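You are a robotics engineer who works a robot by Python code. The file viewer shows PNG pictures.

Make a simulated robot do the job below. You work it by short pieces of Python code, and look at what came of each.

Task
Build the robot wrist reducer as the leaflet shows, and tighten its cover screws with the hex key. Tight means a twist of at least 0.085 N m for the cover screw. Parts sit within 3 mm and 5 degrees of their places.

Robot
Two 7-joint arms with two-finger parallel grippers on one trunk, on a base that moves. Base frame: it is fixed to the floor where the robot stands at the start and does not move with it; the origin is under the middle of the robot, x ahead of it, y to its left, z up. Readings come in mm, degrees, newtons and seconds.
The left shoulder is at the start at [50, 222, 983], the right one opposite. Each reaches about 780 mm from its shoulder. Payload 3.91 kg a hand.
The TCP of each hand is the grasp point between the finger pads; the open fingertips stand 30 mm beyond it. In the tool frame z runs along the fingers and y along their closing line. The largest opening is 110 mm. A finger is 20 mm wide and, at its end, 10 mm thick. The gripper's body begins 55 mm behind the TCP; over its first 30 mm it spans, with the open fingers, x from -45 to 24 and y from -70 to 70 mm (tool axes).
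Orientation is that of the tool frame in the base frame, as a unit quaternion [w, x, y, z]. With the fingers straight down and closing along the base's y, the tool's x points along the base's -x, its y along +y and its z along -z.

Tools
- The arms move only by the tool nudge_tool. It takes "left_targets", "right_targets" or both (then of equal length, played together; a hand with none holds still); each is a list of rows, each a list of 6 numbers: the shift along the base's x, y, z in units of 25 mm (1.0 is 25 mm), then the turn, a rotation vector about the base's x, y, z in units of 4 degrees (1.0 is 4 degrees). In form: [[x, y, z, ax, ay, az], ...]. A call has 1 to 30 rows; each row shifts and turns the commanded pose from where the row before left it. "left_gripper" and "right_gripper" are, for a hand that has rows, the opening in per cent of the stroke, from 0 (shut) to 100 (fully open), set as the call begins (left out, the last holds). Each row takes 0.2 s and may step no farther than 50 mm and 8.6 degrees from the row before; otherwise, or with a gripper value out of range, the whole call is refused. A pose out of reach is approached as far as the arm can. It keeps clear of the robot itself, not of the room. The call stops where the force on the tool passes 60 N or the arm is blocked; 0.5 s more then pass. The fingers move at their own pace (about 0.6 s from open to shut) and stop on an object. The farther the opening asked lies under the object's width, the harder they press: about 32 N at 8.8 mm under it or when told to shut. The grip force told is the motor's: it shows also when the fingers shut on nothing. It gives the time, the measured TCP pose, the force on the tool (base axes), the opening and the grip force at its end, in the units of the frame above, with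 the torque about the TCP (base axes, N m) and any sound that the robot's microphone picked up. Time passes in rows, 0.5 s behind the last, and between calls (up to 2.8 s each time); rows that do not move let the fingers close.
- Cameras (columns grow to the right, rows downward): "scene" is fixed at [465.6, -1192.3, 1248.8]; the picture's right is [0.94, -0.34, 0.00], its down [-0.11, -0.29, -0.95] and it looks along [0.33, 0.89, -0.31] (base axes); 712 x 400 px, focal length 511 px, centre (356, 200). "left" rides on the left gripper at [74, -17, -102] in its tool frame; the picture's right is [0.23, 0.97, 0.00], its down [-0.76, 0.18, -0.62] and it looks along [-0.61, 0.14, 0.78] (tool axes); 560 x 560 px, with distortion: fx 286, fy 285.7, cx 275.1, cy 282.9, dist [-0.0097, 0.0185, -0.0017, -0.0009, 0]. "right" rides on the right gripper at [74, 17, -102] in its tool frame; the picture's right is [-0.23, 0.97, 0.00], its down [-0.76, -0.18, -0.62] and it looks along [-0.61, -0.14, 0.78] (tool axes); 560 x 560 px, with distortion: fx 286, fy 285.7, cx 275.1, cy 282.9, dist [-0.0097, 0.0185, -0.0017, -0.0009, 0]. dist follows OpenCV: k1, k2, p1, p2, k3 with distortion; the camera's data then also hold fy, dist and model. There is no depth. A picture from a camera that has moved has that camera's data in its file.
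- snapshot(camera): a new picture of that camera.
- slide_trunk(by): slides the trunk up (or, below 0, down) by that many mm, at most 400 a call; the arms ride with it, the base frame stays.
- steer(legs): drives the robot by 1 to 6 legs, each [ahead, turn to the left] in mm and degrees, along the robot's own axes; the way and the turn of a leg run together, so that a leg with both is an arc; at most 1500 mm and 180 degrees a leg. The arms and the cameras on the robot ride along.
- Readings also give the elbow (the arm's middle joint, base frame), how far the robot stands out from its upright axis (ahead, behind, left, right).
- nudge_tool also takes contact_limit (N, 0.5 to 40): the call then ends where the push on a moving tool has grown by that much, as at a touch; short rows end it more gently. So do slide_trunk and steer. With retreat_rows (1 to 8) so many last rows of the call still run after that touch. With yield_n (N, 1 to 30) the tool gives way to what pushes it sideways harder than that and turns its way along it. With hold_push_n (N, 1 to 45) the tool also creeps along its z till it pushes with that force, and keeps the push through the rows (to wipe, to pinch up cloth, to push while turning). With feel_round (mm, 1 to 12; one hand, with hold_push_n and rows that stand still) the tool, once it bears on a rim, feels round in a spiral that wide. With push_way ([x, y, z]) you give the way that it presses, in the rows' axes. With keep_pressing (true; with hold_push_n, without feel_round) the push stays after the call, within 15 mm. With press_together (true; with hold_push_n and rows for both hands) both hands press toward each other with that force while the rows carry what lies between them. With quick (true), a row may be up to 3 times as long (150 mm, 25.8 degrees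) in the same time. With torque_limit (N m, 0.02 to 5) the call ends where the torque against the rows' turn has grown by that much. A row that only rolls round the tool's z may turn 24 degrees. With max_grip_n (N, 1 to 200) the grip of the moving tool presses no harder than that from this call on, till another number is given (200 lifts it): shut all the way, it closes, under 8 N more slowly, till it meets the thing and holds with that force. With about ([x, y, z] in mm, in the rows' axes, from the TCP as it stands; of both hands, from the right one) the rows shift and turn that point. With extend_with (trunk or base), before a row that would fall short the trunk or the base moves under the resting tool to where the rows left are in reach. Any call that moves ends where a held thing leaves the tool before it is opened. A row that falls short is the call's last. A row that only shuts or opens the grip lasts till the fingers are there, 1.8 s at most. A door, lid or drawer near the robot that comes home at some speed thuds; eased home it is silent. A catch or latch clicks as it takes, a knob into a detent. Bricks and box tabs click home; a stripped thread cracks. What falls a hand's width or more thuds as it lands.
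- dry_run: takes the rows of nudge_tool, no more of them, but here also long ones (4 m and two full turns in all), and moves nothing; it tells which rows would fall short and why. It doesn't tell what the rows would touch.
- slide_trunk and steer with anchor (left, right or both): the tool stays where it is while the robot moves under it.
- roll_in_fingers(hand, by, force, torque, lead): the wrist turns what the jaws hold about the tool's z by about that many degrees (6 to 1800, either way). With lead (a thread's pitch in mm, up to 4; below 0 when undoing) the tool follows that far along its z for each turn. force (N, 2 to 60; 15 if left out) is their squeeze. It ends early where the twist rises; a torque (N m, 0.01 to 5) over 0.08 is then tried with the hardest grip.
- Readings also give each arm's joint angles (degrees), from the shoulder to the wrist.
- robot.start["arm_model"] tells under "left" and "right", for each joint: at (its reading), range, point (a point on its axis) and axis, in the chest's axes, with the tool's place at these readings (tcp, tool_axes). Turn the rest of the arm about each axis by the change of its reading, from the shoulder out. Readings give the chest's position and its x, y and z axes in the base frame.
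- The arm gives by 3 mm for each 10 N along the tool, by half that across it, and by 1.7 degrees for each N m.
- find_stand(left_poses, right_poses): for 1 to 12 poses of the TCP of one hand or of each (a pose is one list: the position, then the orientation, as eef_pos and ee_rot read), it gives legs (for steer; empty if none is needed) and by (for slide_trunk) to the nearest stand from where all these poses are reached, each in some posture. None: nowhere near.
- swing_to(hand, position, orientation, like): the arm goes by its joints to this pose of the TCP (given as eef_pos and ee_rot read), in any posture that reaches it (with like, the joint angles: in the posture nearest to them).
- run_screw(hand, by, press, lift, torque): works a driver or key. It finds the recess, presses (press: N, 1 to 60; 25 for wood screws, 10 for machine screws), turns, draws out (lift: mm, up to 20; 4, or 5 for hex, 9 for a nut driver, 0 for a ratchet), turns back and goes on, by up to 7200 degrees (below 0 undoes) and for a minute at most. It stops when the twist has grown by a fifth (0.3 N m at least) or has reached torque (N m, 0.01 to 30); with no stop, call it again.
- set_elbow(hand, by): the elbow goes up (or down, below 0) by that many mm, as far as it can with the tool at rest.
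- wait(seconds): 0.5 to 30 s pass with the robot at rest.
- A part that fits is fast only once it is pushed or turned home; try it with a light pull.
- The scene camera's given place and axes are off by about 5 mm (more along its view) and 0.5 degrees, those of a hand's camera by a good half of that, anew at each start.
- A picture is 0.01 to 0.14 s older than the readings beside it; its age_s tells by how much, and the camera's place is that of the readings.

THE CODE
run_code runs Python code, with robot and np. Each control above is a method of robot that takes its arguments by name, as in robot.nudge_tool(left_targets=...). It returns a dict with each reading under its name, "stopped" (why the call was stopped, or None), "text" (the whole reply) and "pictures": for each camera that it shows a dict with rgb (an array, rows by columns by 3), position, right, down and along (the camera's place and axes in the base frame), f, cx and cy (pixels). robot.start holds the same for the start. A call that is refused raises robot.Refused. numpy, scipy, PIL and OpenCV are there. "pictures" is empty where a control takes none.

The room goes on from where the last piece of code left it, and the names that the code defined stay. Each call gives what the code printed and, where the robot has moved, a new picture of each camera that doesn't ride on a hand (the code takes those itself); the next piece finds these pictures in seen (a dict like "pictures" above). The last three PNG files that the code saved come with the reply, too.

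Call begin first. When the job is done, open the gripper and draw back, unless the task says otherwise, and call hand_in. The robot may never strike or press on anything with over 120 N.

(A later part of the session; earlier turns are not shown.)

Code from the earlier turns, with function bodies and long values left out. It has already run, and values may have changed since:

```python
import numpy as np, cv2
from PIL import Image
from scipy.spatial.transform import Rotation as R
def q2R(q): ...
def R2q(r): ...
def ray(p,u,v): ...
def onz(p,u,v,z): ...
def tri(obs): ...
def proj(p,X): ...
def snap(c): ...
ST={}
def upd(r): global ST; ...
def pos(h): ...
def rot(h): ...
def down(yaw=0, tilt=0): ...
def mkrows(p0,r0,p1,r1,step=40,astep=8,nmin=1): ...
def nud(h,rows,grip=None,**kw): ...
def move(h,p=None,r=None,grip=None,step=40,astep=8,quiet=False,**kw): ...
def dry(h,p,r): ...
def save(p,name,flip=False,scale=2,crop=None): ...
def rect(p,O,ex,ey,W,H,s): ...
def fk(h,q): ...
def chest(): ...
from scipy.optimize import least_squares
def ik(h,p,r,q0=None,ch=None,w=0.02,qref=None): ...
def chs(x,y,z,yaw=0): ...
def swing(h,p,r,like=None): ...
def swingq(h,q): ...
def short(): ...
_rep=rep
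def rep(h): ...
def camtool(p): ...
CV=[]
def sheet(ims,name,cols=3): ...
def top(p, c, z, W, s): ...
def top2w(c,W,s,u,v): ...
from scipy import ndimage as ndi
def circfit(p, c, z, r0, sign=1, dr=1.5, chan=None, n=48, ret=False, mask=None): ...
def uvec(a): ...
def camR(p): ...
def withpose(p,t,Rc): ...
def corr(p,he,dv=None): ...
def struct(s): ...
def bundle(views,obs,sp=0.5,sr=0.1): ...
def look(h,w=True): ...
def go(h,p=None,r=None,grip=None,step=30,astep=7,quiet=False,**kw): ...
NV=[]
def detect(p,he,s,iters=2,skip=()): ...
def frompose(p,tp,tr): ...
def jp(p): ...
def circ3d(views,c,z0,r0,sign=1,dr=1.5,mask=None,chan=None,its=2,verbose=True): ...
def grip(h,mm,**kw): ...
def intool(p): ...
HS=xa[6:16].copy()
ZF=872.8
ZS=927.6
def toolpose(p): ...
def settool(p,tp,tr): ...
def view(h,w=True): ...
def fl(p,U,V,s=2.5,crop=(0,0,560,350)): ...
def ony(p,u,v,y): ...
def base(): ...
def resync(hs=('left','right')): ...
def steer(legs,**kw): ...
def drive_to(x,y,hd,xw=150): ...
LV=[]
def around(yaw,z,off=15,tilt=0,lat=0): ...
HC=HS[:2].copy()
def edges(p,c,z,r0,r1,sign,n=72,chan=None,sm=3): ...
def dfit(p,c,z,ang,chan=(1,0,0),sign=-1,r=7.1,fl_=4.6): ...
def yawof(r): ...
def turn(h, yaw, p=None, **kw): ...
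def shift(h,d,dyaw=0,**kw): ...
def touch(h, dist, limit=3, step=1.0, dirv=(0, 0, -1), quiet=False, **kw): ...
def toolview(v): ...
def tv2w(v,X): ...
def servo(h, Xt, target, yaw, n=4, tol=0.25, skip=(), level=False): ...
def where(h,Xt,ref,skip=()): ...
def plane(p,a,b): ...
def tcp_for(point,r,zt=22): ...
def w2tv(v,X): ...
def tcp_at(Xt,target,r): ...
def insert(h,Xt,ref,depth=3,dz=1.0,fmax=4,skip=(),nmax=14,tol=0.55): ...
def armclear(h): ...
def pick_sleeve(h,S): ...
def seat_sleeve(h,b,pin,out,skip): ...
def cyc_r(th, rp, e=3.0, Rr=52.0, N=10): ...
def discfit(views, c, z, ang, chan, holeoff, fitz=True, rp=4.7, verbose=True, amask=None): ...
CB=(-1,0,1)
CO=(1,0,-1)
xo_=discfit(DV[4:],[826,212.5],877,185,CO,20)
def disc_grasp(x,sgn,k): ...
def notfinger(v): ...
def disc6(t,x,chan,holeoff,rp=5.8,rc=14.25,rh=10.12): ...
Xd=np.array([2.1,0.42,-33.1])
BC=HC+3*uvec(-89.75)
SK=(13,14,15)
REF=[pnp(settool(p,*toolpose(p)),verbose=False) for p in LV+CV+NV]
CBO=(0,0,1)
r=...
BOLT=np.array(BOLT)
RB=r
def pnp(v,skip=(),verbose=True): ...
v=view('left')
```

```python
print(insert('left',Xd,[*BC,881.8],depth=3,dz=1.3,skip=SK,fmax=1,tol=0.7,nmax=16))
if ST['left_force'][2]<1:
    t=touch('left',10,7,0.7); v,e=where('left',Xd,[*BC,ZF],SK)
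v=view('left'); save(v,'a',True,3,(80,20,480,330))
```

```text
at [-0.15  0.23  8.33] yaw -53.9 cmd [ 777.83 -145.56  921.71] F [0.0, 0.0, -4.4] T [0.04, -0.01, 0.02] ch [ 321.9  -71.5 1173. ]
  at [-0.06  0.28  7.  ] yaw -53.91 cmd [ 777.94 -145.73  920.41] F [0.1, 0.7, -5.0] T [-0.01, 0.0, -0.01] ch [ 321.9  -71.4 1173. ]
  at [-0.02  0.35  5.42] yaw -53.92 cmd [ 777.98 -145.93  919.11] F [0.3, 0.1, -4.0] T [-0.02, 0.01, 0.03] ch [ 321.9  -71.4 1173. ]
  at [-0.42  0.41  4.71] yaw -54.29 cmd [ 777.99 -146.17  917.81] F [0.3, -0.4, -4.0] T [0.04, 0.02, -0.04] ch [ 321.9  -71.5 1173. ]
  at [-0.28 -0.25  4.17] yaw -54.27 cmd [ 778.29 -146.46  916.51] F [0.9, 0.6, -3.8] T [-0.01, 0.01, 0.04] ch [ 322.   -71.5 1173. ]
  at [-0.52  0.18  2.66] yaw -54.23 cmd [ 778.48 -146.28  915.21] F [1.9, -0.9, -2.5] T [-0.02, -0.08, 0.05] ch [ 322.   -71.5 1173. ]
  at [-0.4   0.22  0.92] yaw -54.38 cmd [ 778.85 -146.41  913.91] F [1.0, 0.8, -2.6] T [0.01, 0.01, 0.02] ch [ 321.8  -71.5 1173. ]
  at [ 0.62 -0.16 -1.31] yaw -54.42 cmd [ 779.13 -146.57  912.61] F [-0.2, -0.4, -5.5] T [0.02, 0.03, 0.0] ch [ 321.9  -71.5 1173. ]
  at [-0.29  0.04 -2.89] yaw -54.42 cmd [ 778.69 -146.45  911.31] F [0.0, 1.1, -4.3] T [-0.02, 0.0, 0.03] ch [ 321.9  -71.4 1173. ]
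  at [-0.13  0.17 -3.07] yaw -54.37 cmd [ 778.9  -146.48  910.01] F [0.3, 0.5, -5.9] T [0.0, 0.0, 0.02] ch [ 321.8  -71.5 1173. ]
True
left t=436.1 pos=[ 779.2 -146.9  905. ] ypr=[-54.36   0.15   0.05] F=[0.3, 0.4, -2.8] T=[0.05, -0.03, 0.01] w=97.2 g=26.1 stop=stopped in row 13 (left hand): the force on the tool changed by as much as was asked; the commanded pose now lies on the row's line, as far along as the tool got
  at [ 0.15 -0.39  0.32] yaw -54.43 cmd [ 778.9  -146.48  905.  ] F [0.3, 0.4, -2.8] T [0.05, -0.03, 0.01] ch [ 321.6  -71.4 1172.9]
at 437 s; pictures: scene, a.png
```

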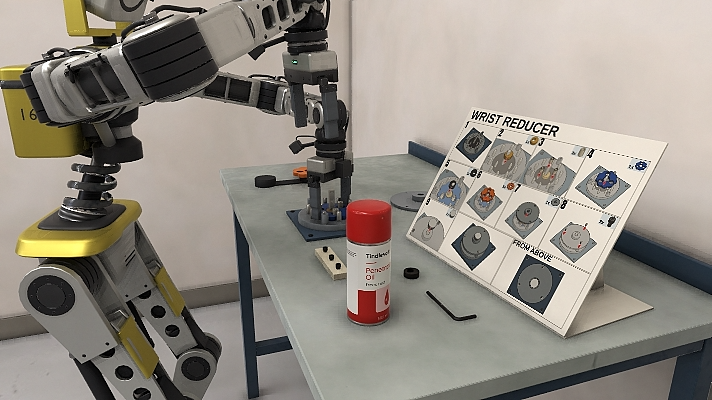

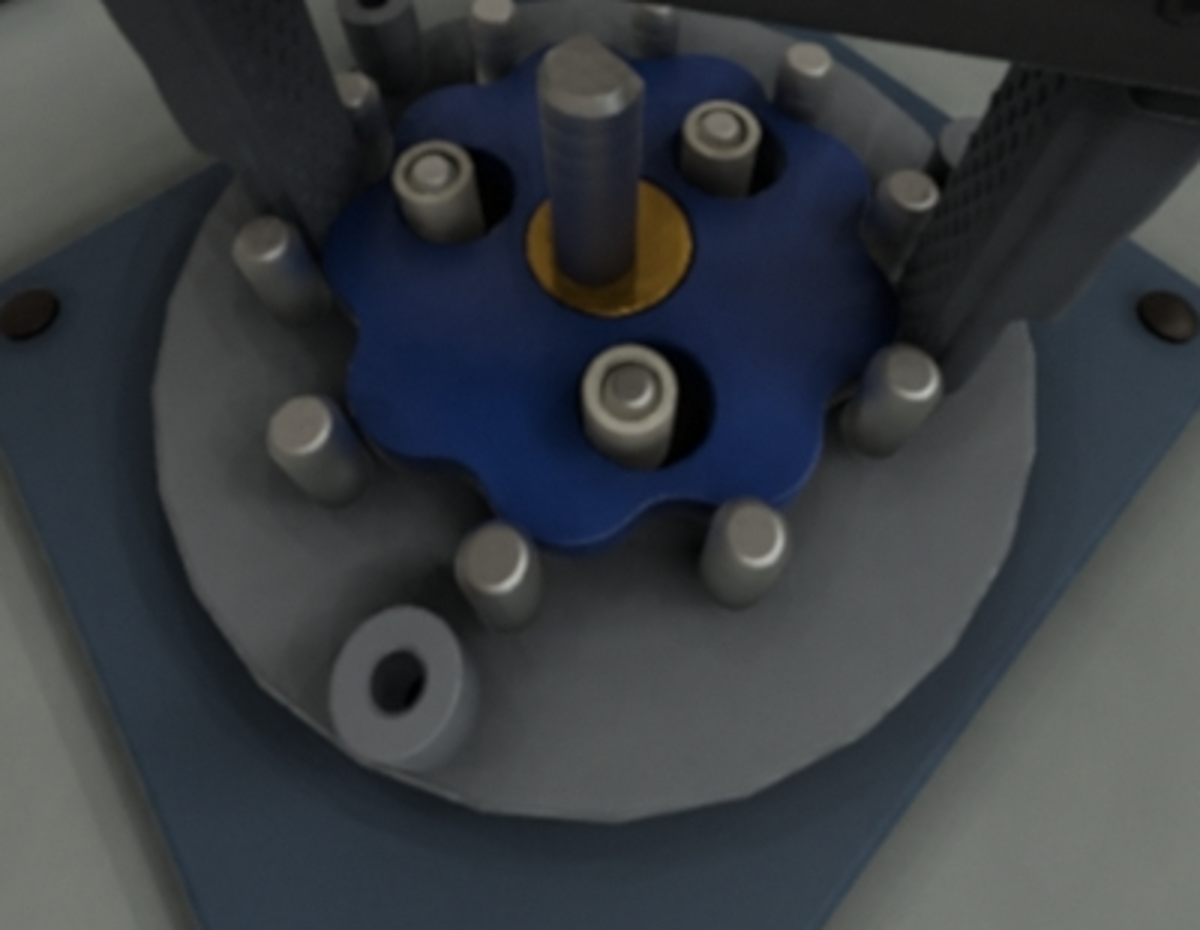

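```python
grip('left',105); _rep('left')
touch('left',30,6,1.5,dirv=(0,0,1)); shift('left',[0,0,60])
v=pnp(view('left'),skip=SK); discfit([v],BC,881.8,-89.75,CB,0,rp=5.8); print(BC)
go('left',[800,120,1030],down(-20),grip=100)
K0=np.array([830.5,-457.2]); KV=[]
go('right',[800,-400,1080],down(0),grip=45); print(armclear('right'))
for yaw,p in [(0,[830,-440,960]),(-45,[835,-455,925]),(-110,[826,-462,925])]:
    go('right',p,down(yaw),step=20); print(armclear('right'),ST['right_elbow'],ST['right_joint angles']); KV.append(view('right'))
def boost(im,g=3): return np.clip(im.astype(float)*g,0,255).astype(np.uint8)
sheet([boost(top(p,K0,859.3,44,12)) for p in KV],'a')
```

```text
left t=437.5 pos=[ 779.3 -147.   905.1] ypr=[-54.36   0.15   0.05] F=[-0.1, -0.2, -0.5] T=[-0.01, -0.02, 0.02] w=104.8 g=0.1 stop=None
left t=441.8 pos=[ 780.1 -148.2  934.7] ypr=[-54.26   0.15   0.05] F=[-0.5, -0.3, -0.4] T=[0.02, -0.02, 0.01] w=104.8 g=0.1 stop=None
left t=442.8 pos=[ 782.6 -153.   993.8] ypr=[-54.26   0.15   0.05] F=[-0.7, 0.3, -0.2] T=[-0.02, 0.01, 0.01] w=104.8 g=0.0 stop=None
pnp n 15 d [ 0.09  0.22  0.6  -0.03  0.   -0.08] rms 0.13
[ 781.82 -149.88  882.13  -90.19    5.56   14.48   10.25] med 0.15
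[ 781.36 -149.45]
left t=445.5 pos=[ 801.5  116.1 1031.1] ypr=[-20.15  -0.15  -0.21] F=[0.9, -0.4, 0.1] T=[0.0, 0.02, 0.01] w=109.9 g=0.0 stop=None
right t=446.9 pos=[ 801.8 -400.3 1078.6] ypr=[ 0.11 -0.    0.23] F=[0.1, 0.1, 0.2] T=[0.01, -0.04, 0.02] w=49.6 g=0.1 stop=None
229
right t=448.7 pos=[ 829.8 -438.9  958.7] ypr=[ 0.11 -0.11  0.23] F=[-0.4, -0.2, -0.1] T=[0.0, 0.0, 0.0] w=49.6 g=0.2 stop=None
145 [544.5, -483.4, 1152.7] [86.4, 27.2, -87.5, 54.9, 87.0, -88.7, 12.4]
right t=451.0 pos=[ 835.7 -454.3  925.5] ypr=[-45.18  -0.11   0.04] F=[-0.4, 0.0, 0.6] T=[0.02, -0.02, -0.01] w=49.6 g=0.2 stop=None
119 [549.7, -473.9, 1139.4] [82.1, 25.5, -86.4, 48.8, 84.6, -85.4, 53.4]
right t=453.8 pos=[ 826.5 -462.   925.9] ypr=[-109.95   -0.07    0.09] F=[-0.1, -0.3, -1.2] T=[0.03, 0.02, 0.01] w=49.6 g=0.0 stop=None
114 [539.5, -487.1, 1138.3] [80.2, 27.8, -83.0, 51.7, 81.7, -86.5, 118.6]
at 454 s; pictures: scene, a.png
```

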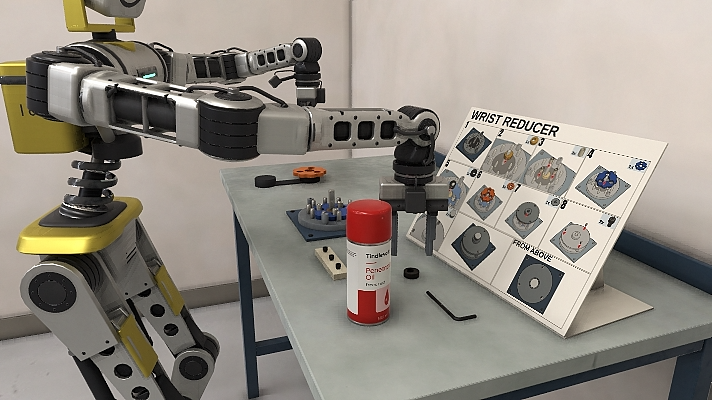

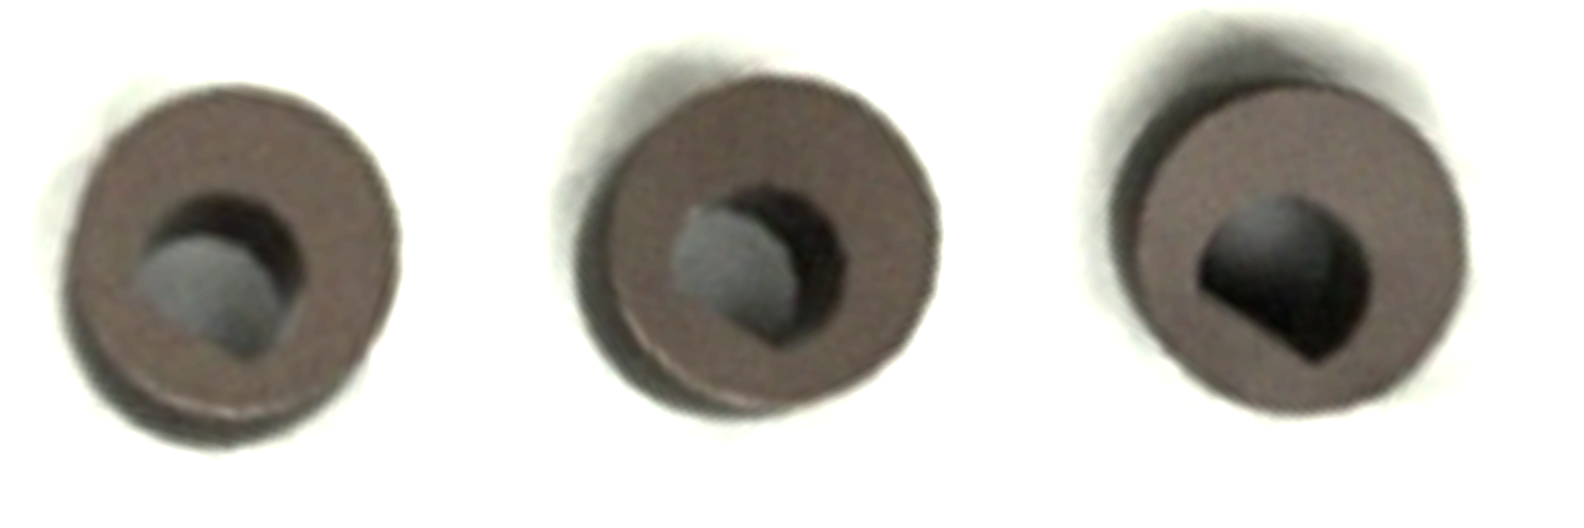

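```python
c=top2w(K0,44,12,1285-1056,280); x,e=dfit(KV[2],c,859.3,146.5,chan=(1,1,1)); print(x,e)
def camfit(v,c,z=859.3):
    az=np.degrees(np.arctan2(c[1]-v['position'][1],c[0]-v['position'][0]))
    return circfit(v,c,z,14,-1,dr=2,mask=lambda a:np.abs((a-az+180)%360-180)<95)
cc=x[:2]-3*uvec(x[4]); print(cc,[camfit(p,cc) for p in KV])
ka=x[4]; yw=ka-180
go('right',[*cc,915],down(yw),grip=42); go('right',[*cc,895],step=8)
for i in range(2):
    v=view('right'); f=camfit(v,cc); print(f,v['TP'],yawof(v['TR']))
    shift('right',[*(f[0]-v['TP'][:2]),(887 if i==0 else 882)-v['TP'][2]],quiet=True,step=3)
v=view('right'); f=camfit(v,cc); print(f,v['TP'],yawof(v['TR']),armclear('right'))
Image.fromarray(boost(top(v,K0,859.3,44,14),2.5)).save('a.png')
```

```text
[ 828.96 -454.13    7.21    4.17  145.5 ] 0.05579750652714033
[ 831.43 -455.83] [(array([ 831.67, -454.89]), np.float64(13.817113865964698), 0.05515735038835601), (array([ 832.46, -455.8 ]), np.float64(13.86673512306436), 0.048049653087727684), (array([ 831.74, -455.52]), np.float64(13.942303841058644), 0.04833444242603324)]
right t=456.8 pos=[ 830.8 -454.5  914. ] ypr=[-34.44  -0.08   0.14] F=[-0.3, 0.1, -0.1] T=[-0.01, -0.03, 0.01] w=46.1 g=0.0 stop=None
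right t=457.8 pos=[ 830.4 -454.4  896.2] ypr=[-34.55  -0.04   0.25] F=[0.2, 0.1, -0.9] T=[0.01, 0.0, -0.01] w=46.1 g=0.0 stop=None
(array([ 832.2 , -455.67]), np.float64(13.85405667933766), 0.04630835054610838) [ 830.38 -455.36  896.28] -34.547373548277854
(array([ 832.18, -455.66]), np.float64(13.767306836644265), 0.05357366285905307) [ 831.9  -455.59  885.8 ] -34.558313038209846
(array([ 832.98, -455.2 ]), np.float64(13.757455646273105), 0.04370025020986823) [ 833.89 -455.01  882.9 ] -34.55029500304288 93
at 461 s; pictures: scene, a.png
```

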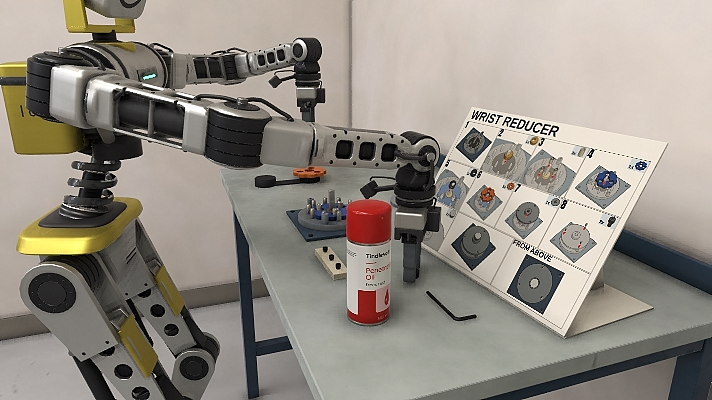

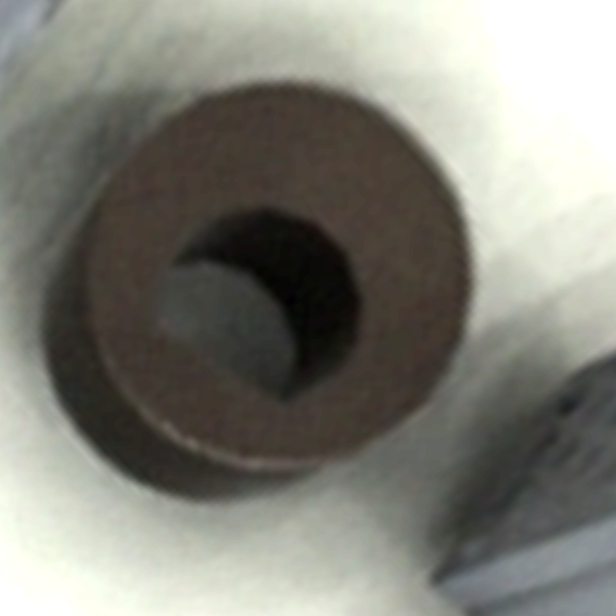

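```python
nud('right',[[0]*6]*8,grip=0,max_grip_n=20); rep('right')
v=view('right'); f=camfit(v,cc); ctv=w2tv(v,[*f[0],859.3]); print(f,ctv)
shift('right',[0,0,30],step=8); go('right',[815,-380,1000]); 
r2=down(90.25); go('right',[790,-220,1000],down(50)); go('right',[HC[0],HC[1]+3,985],r2)
v=pnp(view('right'),skip=SK); t=toolview(v); zt=ctv[2]
Image.fromarray(boost(top(t,[0,0],zt,44,16),2.5)).save('b.png')
print(camfit(t,[0,0],zt), dfit(t,[-3,0],zt,180,chan=(1,1,1)))
save(v,'a',True,3,(80,20,480,330))
```

```text
right t=463.4 pos=[ 833.  -455.9  884. ] ypr=[-34.55  -0.04   0.25] F=[0.1, 0.7, 0.5] T=[0.0, 0.0, 0.0] w=27.1 g=18.5 stop=None
(array([ 833.02, -455.73]), np.float64(13.867791622555037), 0.05040974835573664) [ -0.22  -0.36 -24.8 ]
right t=465.1 pos=[ 833.7 -456.3  912. ] ypr=[-34.55  -0.04   0.25] F=[-0.4, 0.1, -0.2] T=[-0.03, 0.0, 0.0] w=27.1 g=18.3 stop=None
right t=466.4 pos=[ 816.  -379.9 1001.5] ypr=[-34.55  -0.08   0.14] F=[0.5, -0.6, 0.0] T=[0.03, 0.02, -0.01] w=27.1 g=17.7 stop=None
right t=469.4 pos=[ 790.2 -219.3 1000.2] ypr=[50.31 -0.1   0.21] F=[0.3, 0.0, 0.2] T=[0.01, 0.03, 0.04] w=27.1 g=18.5 stop=None
right t=470.9 pos=[ 781.4 -142.3  985.1] ypr=[90.49  0.24  0.08] F=[0.8, -0.3, -1.6] T=[0.0, -0.03, 0.01] w=27.1 g=18.3 stop=None
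pnp n 11 d [ 0.19 -0.07 -0.25  0.    0.01  0.14] rms 0.15
(array([-0.31, -0.42]), np.float64(13.92601311625465), 0.0574696948362714) (array([ -2.57,  -0.75,   6.62,   3.96, 182.59]), 0.24443992647555657)
at 471 s; pictures: scene, b.png, a.png
```

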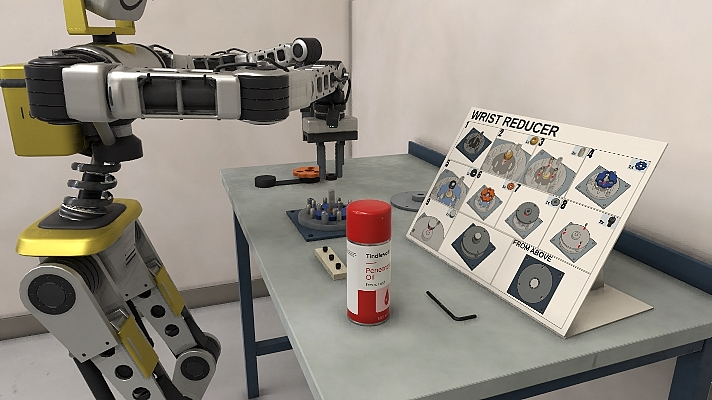

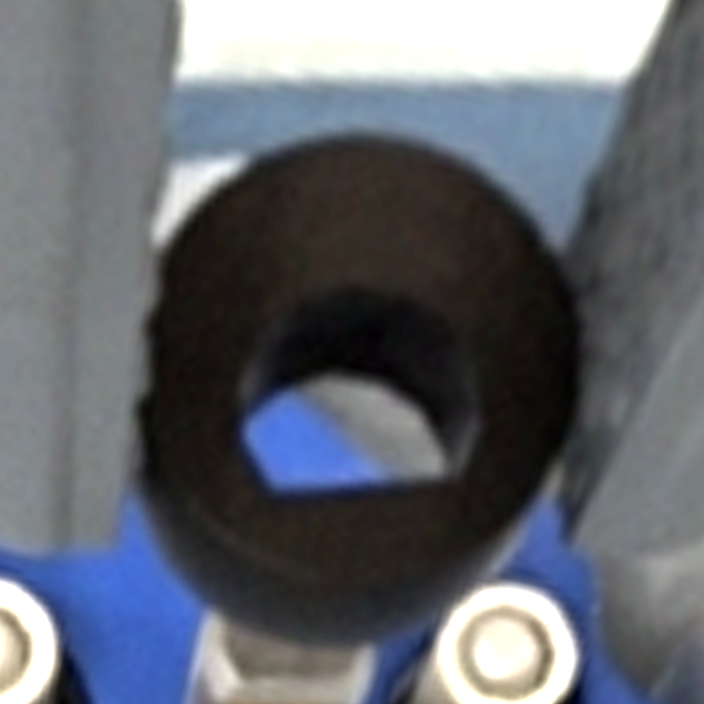

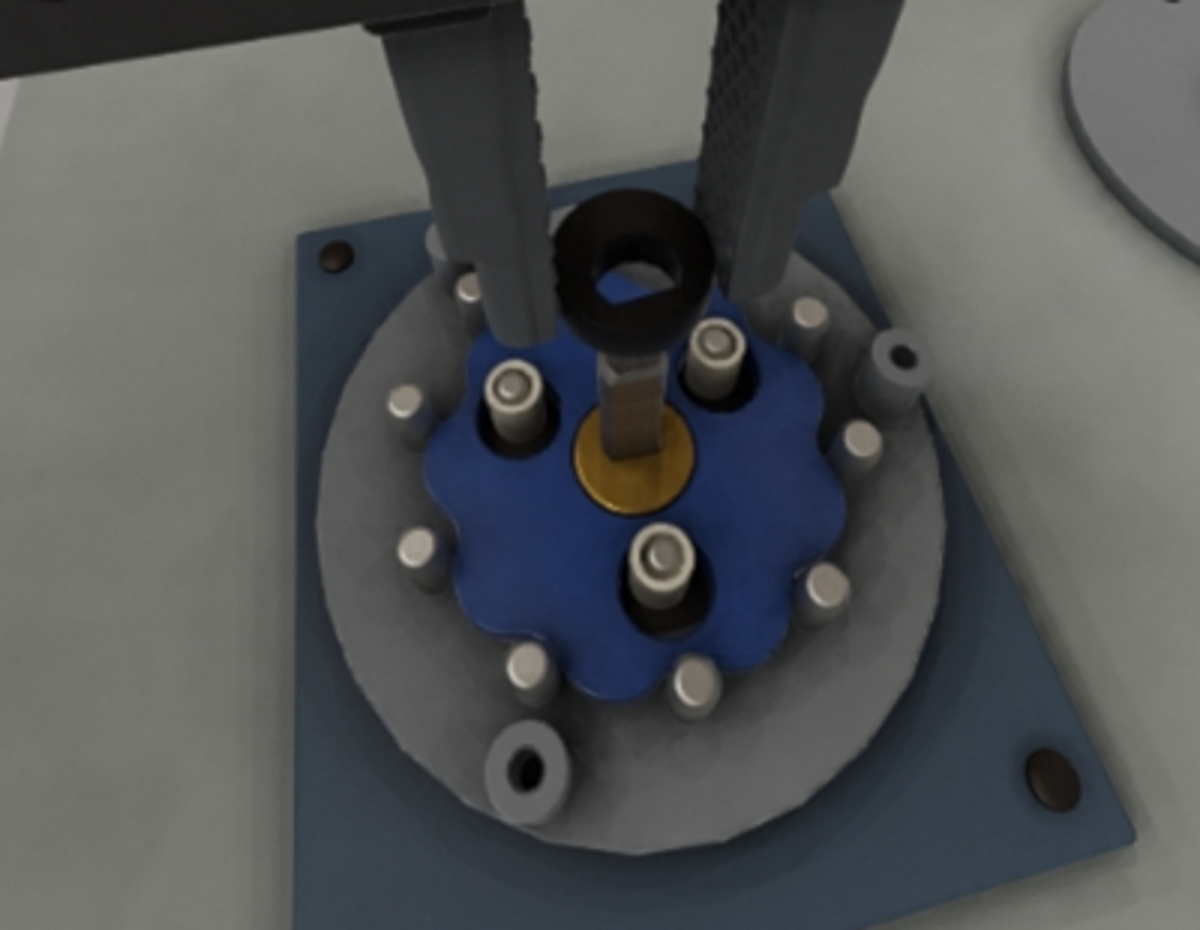

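```python
go('right',[HC[0],-90,1010],r2); v=view('right'); t=toolview(v)
def flatline(t,z,x0,ys,sign):
    g=t['rgb'].astype(np.float32).mean(2); xs=np.arange(x0-1.5,x0+1.5,0.05); P=[]
    for y in ys:
        uv=proj(t,np.c_[xs,np.full(len(xs),y),np.full(len(xs),z)]); val=ndi.map_coordinates(g,[uv[:,1],uv[:,0]],order=3)
        d=sign*ndi.gaussian_filter1d(val,5,order=1,mode='nearest'); P.append(xs[d.argmax()])
    k,b=np.polyfit(ys,P,1); return np.degrees(np.arctan(k)),b
print(flatline(t,zt,-8.3,np.arange(-5,3.6,0.25),1), camfit(t,[0,0],zt))
Image.fromarray(boost(top(t,[0,0],zt,44,20),2.0)).save('b.png')
```

```text
right t=472.3 pos=[ 782.   -90.4 1008.4] ypr=[90.16  0.24  0.08] F=[0.2, -0.4, -1.1] T=[0.03, 0.01, -0.02] w=27.1 g=18.0 stop=None
(np.float64(-4.3059104000286), np.float64(-8.307899159663844)) (array([-0.42, -0.37]), np.float64(13.954694529449007), 0.05132982401342545)
at 473 s; pictures: scene, b.png
```

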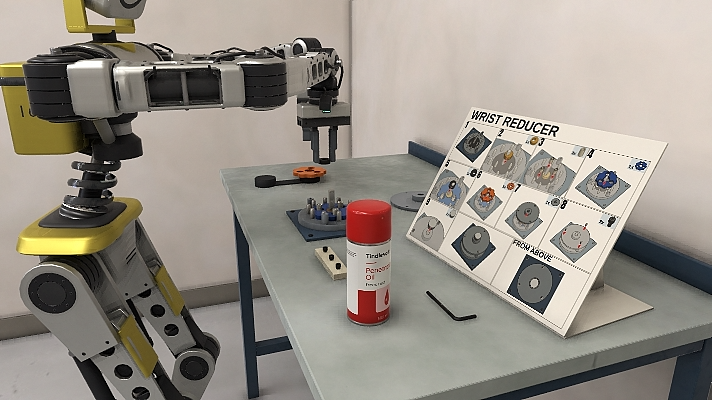

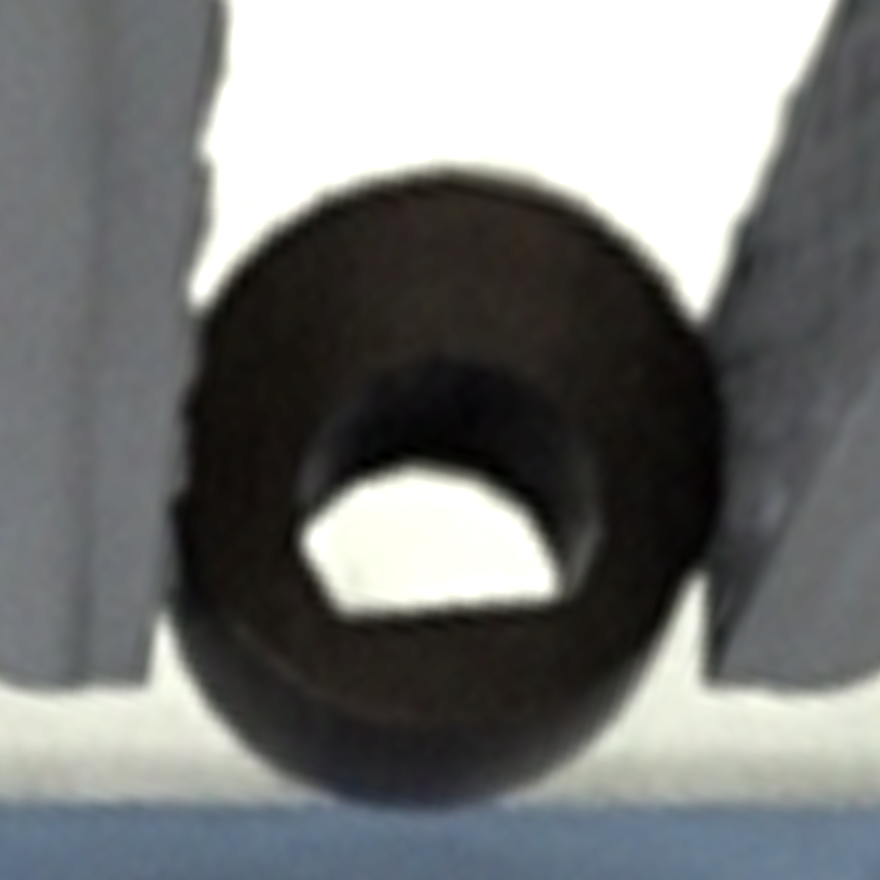

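```python
hole=np.array([-3.35,-0.55,zt-9]); r2=down(85.95)
go('right',tcp_at(hole,[*HC,ZS+12],r2),r2,step=12)
v=servo('right',hole,[*HC,ZS+3],85.95,n=2,tol=0.5,skip=SK)
print(insert('right',hole,[*HC,ZS],depth=3.5,skip=SK,tol=0.6,nmax=16))
v=view('right'); save(v,'a',True,3,(80,20,480,330))
```

```text
right t=474.3 pos=[ 780.  -143.3  972.8] ypr=[86.35  0.    0.  ] F=[0.4, -0.4, -0.4] T=[0.01, 0.02, -0.01] w=27.1 g=18.2 stop=None
  err [ 1.36  0.31 -9.74] -0.44 tilt [-0.06  0.05]
  err [-0.77 -0.45  1.04] 0.13 tilt [ 0.01 -0.  ]
  err [-0.76 -0.52 -0.24] 0.12 tilt [ 0.03 -0.01]
  at [0.76 0.51 3.23] yaw 85.84 cmd [ 781.63 -143.21  964.7 ] F [-0.8, 0.4, -0.4] T [-0.03, 0.02, 0.05] ch [ 320.8  -70.3 1178.8]
  at [-0.18  0.96  3.35] yaw 85.86 cmd [ 781.1  -143.57  963.7 ] F [0.3, -0.3, -0.2] T [-0.01, -0.01, 0.0] ch [ 320.8  -70.3 1178.8]
  at [ 0.42 -0.43  2.1 ] yaw 85.86 cmd [ 781.22 -144.24  962.7 ] F [-0.1, -0.2, 0.1] T [-0.04, 0.03, 0.01] ch [ 320.8  -70.3 1178.8]
  at [-0.7   0.01  2.17] yaw 85.88 cmd [ 780.93 -143.94  962.7 ] F [-0.3, -0.3, -1.0] T [-0.02, 0.01, 0.01] ch [ 320.8  -70.3 1178.8]
  at [0.42 0.43 1.75] yaw 85.84 cmd [ 781.42 -143.94  962.7 ] F [-0.5, -0.2, -0.7] T [0.02, 0.0, 0.0] ch [ 320.8  -70.3 1178.8]
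  at [ 0.12 -0.5   1.64] yaw 85.86 cmd [ 781.13 -144.24  962.7 ] F [-0.2, -0.5, 0.0] T [-0.02, 0.02, 0.01] ch [ 320.8  -70.3 1178.8]
  at [-0.04 -0.53  0.24] yaw 85.81 cmd [ 781.04 -143.89  961.7 ] F [0.2, 0.2, 0.3] T [-0.02, 0.0, -0.02] ch [ 320.8  -70.3 1178.8]
  at [-0.23  1.27  0.16] yaw 85.88 cmd [ 781.07 -143.52  960.7 ] F [0.7, -0.8, -0.7] T [-0.02, 0.0, -0.01] ch [ 320.8  -70.4 1178.8]
  at [ 0.46  0.42 -1.07] yaw 85.89 cmd [ 781.23 -144.41  960.7 ] F [-0.2, 0.1, -0.5] T [-0.03, 0.01, 0.02] ch [ 320.8  -70.4 1178.8]
  at [ 0.25 -0.27 -1.11] yaw 85.87 cmd [ 780.91 -144.7   959.7 ] F [-0.5, 0.3, 0.8] T [0.0, 0.0, -0.03] ch [ 320.8  -70.3 1178.8]
  at [-0.33  0.38 -1.59] yaw 85.85 cmd [ 780.74 -144.52  958.7 ] F [2.8, 1.2, 1.4] T [0.0, -0.06, 0.01] ch [ 320.8  -70.2 1178.8]
  at [ 0.18  0.65 -2.31] yaw 85.85 cmd [ 780.97 -144.79  957.7 ] F [1.0, 1.0, 2.1] T [0.02, -0.05, 0.01] ch [ 320.8  -70.2 1178.8]
  at [ 0.33  0.71 -4.16] yaw 85.9 cmd [ 780.84 -145.24  956.7 ] F [0.8, 1.6, 0.0] T [0.07, -0.05, 0.0] ch [ 320.9  -70.1 1178.8]
True
at 484 s; pictures: scene, a.png
```

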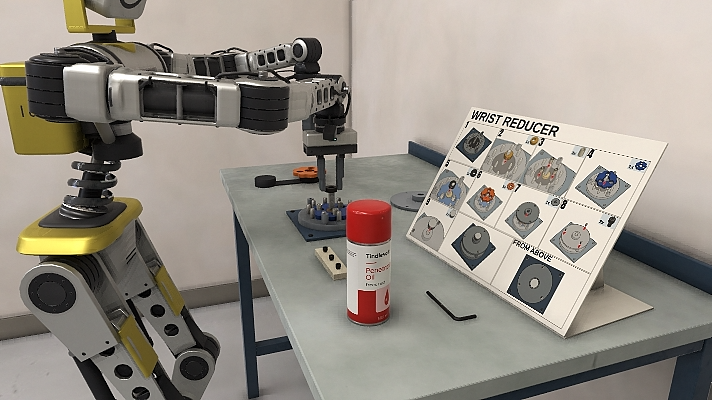

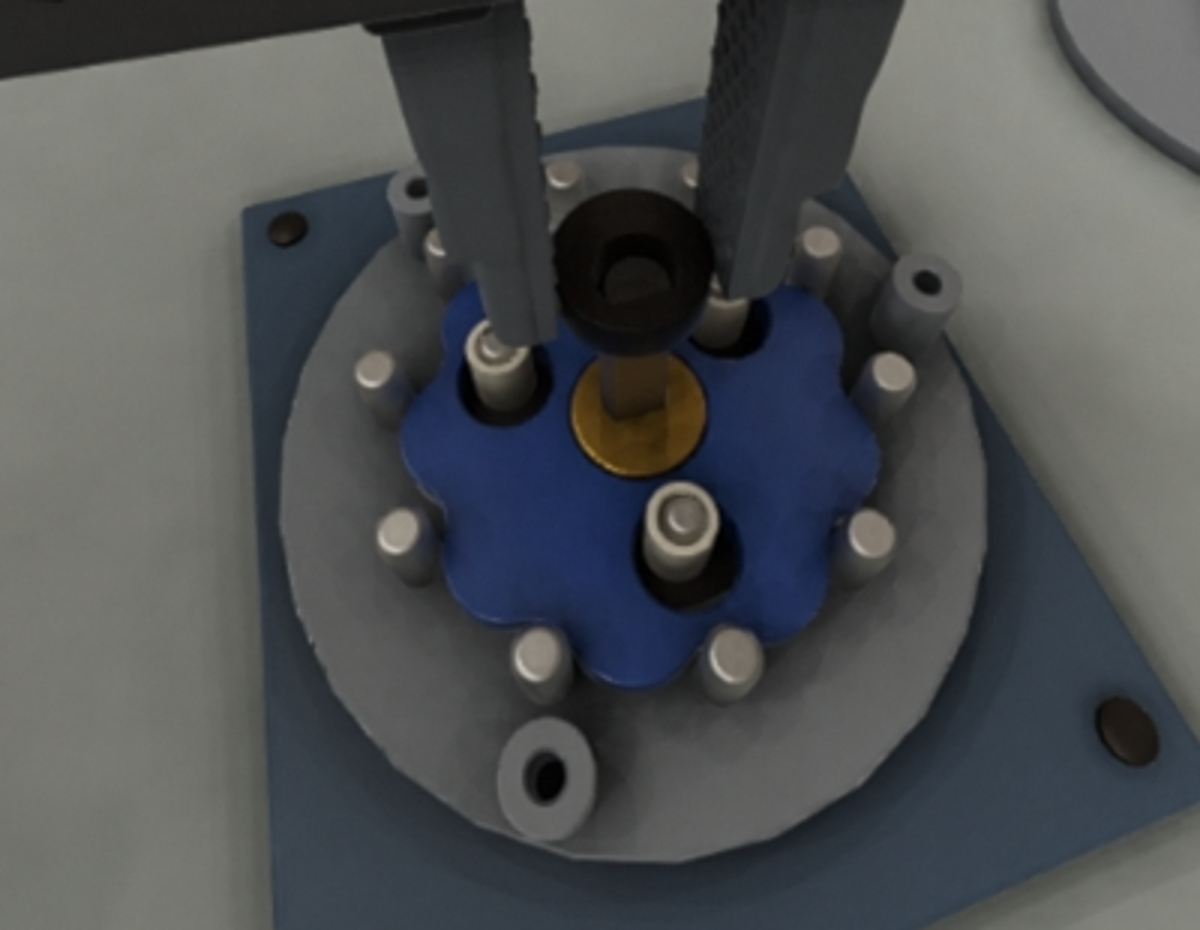

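```python
shift('right',[0.3,0.5,0],quiet=True)
t=touch('right',16,6,1); v,e=where('right',hole,[*HC,881.8],SK)
if not t: t=touch('right',v['TP'][2]-925.5,6,1); v,e=where('right',hole,[*HC,881.8],SK)
if e[2]<12:
    grip('right',36); upd(robot.wait(seconds=0.5)); rep('right')
    shift('right',[0,0,50],step=10)
    v=pnp(view('right'),skip=SK)
save(v,'a',True,3,(80,20,480,330))
KC=HC+3*uvec(90.25)
v1=v; go('right',[HC[0]+10,HC[1]-10,965],down(20),grip=100); v2=pnp(view('right'),skip=SK)
sheet([boost(top(p,HC,890.8,60,12),2) for p in (v1,v2)],'b',2)
```

```text
right t=487.6 pos=[ 781.7 -142.7  941.8] ypr=[85.79 -0.17 -0.16] F=[1.1, 3.2, 0.2] T=[0.09, -0.06, 0.02] w=27.1 g=18.3 stop=None
  at [ 0.45  0.66 26.34] yaw 85.93 cmd [ 781.14 -144.74  940.7 ] F [1.1, 3.2, 0.2] T [0.09, -0.06, 0.02] ch [ 321.   -69.5 1183.5]
right t=491.3 pos=[ 781.4 -142.3  924. ] ypr=[85.7  -0.08 -0.08] F=[-0.1, 0.7, -0.3] T=[0.01, -0.02, 0.0] w=27.1 g=17.6 stop=None
  at [0.46 0.61 8.06] yaw 85.85 cmd [ 781.14 -144.74  924.25] F [-0.1, 0.7, -0.3] T [0.01, -0.02, 0.0] ch [ 320.9  -69.6 1183.5]
right t=492.8 pos=[ 781.5 -142.3  923.9] ypr=[85.7  -0.08 -0.08] F=[-0.4, 0.0, -0.7] T=[-0.01, 0.0, 0.0] w=35.6 g=0.1 stop=None
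right t=494.3 pos=[ 780.6 -144.3  973.7] ypr=[85.79 -0.08 -0.08] F=[-0.8, -0.8, -0.1] T=[0.0, -0.02, 0.02] w=35.6 g=0.1 stop=None
pnp n 13 d [0.22 1.53 0.14 0.03 0.   0.12] rms 0.18
right t=497.2 pos=[ 791.5 -156.5  965.8] ypr=[20.15  0.    0.  ] F=[0.7, 0.0, 1.0] T=[-0.01, 0.0, -0.02] w=109.9 g=0.1 stop=None
pnp n 16 d [ 0.49  0.85 -0.16  0.01  0.01  0.11] rms 0.15
at 498 s; pictures: scene, a.png, b.png
```

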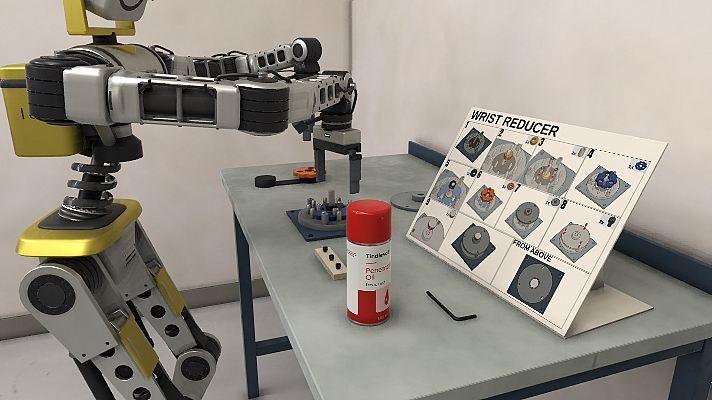

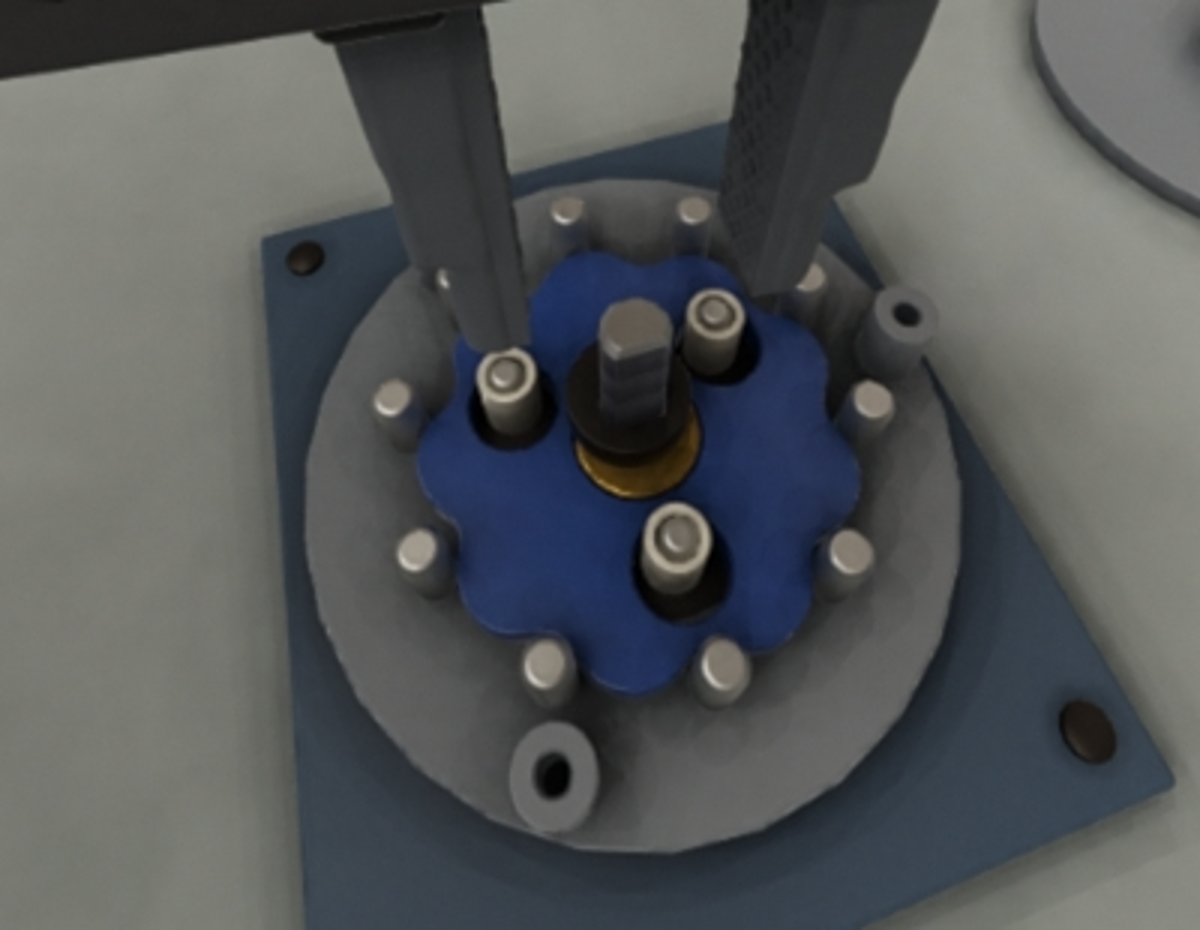

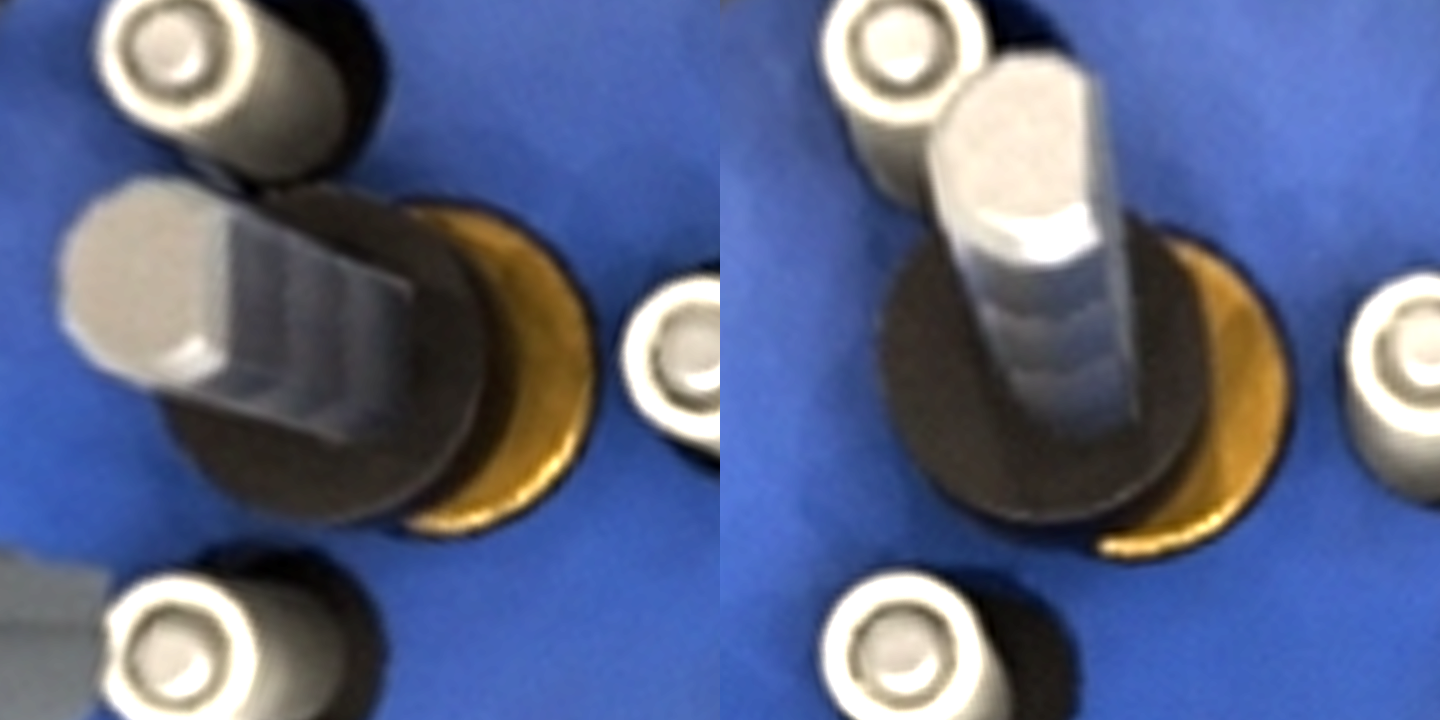

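```python
go('right',[760,-220,1050]); go('right',[720,-370,1130],down(0,-5))
c,yw=disc_grasp(xo_,-1,1); print(c,yw)
go('left',[*c,960],down(yw),grip=100); go('left',[*c,920],down(yw),step=10)
for i in range(4):
    v=view('left'); x=discfit([v],xo_[:2],881.5,185.35,CO,20,rp=5.65); c,yw=disc_grasp(x,-1,1)
    e=np.r_[c,881.5+24+(0 if i else 10)]-v['TP']; print(e,yw-yawof(v['TR']))
    if i==3 or (i>=2 and np.linalg.norm(e)<0.8): break
    shift('left',e*(1 if i<2 else 0.8),yw-yawof(v['TR']),step=4,quiet=True)
save(v,'a',True,2.5,(0,0,560,350))
```

```text
right t=498.9 pos=[ 760.2 -219.3 1048.1] ypr=[20.28 -0.11 -0.02] F=[-0.5, 0.2, 0.0] T=[0.01, 0.03, 0.01] w=109.9 g=0.0 stop=None
right t=500.6 pos=[ 722.9 -369.8 1130.7] ypr=[-0.12 -5.04  0.12] F=[-0.9, -0.5, 0.0] T=[-0.02, 0.0, -0.01] w=109.9 g=0.0 stop=None
[827.19 213.1 ] -18.568668863009293
left t=501.9 pos=[829.  210.4 957.7] ypr=[-18.42   0.15   0.21] F=[-1.0, 0.6, 0.2] T=[0.0, 0.0, -0.01] w=109.9 g=0.0 stop=None
left t=503.2 pos=[827.  213.  920.7] ypr=[-18.42   0.15   0.21] F=[0.1, -0.8, 0.0] T=[0.01, 0.01, 0.03] w=109.9 g=0.1 stop=None
[825.13 213.4  882.26 185.38   5.69  14.14  10.01] med 0.1
[ 0.22  1.17 -5.66] -0.24493730746168296
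[824.85 214.02 881.59 185.35   5.69  14.18  10.01] med 0.1
[  0.11   1.11 -10.25] 0.27439831534147174
[825.36 214.07 882.42 185.29   5.66  14.26  10.09] med 0.1
[ 0.37 -0.84 -0.33] -0.2513387694184246
[824.82 214.14 882.39 185.23   5.75  14.18   9.99] med 0.09
[-1.74 -0.02 -0.25] 0.1971543289235207
at 507 s; pictures: scene, a.png
```

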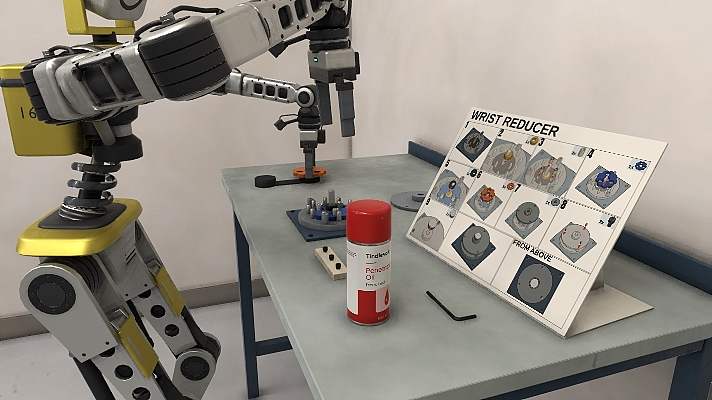

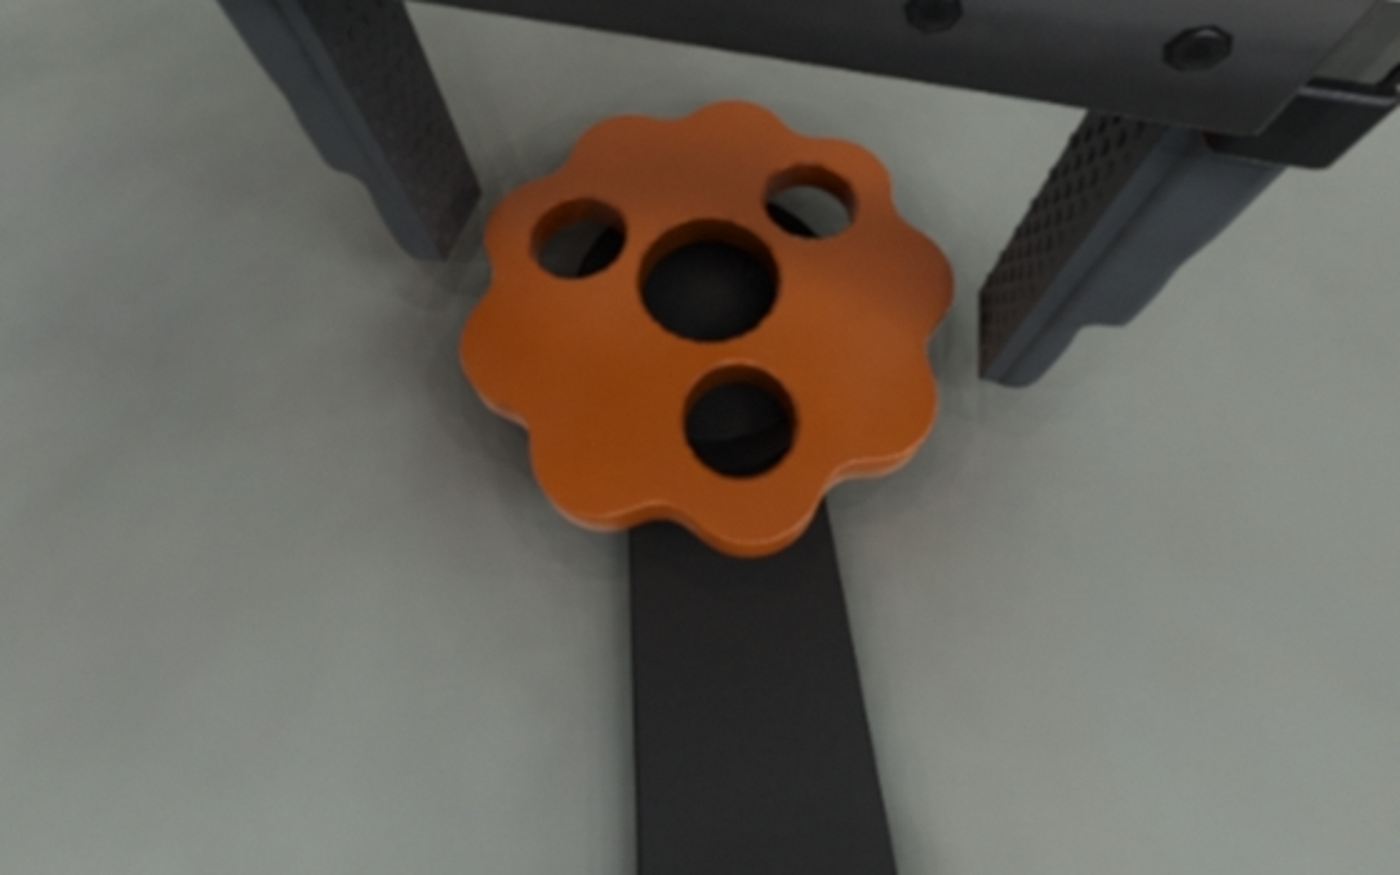

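```python
for i in range(5):
    v=view('left'); t=toolview(v); x=discfit([t],[-2.8,-0.4],-23.5,-36,CO,20,rp=5.7)
    d=x[:2]-[-2.3,-0.45]
    if abs(d[0])<0.45 and abs(d[1])<1: break
    shift('left',R.from_euler('z',yw,degrees=True).apply([*d*0.7,0]),quiet=True)
nud('left',[[0]*6]*10,grip=0,max_grip_n=25); rep('left')
nud('left',[[0]*6]*2,grip=0,max_grip_n=200)
touch('left',12,6,1,dirv=(0,0,1)); shift('left',[0,0,30],step=10)
v=view('left'); t=toolview(v); y=disc6(t,x,CO,20,rp=5.7,rc=14.2,rh=10.02); _rep('left')
save(v,'a',True,2.5,(0,0,560,350))
```

```text
[ -3.93  -1.16 -23.2  -35.69   5.78  14.23  10.04] med 0.1
[ -2.77  -0.24 -23.35 -35.76   5.68  14.25  10.07] med 0.1
[ -2.68   0.84 -22.45 -35.67   5.65  14.27  10.11] med 0.1
[ -1.84  -0.65 -22.25 -35.72   5.73  14.21  10.01] med 0.1
[ -1.98  -0.68 -22.98 -35.65   5.84  14.23   9.98] med 0.1
left t=514.2 pos=[827.7 213.5 904.2] ypr=[-18.89   0.13   0.09] F=[0.3, -0.3, 0.1] T=[0.07, -0.01, 0.0] w=96.9 g=26.1 stop=None
left t=517.5 pos=[828.6 213.6 916.6] ypr=[-18.89   0.13   0.09] F=[-0.5, -0.1, -3.9] T=[0.0, 0.0, 0.03] w=96.9 g=26.2 stop=None
left t=518.6 pos=[827.5 214.9 945.8] ypr=[-18.89   0.13   0.09] F=[-0.1, -0.4, -3.8] T=[0.03, -0.01, 0.01] w=96.9 g=26.4 stop=None
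disc6 [ -1.76  -0.51 -23.87   0.06  -0.74 -35.64] med 0.11
left t=519.1 pos=[827.5 214.9 945.9] ypr=[-18.89   0.13   0.09] F=[-0.8, 0.0, -3.7] T=[0.0, -0.01, -0.01] w=96.9 g=25.9 stop=None
at 519 s; pictures: scene, a.png
```

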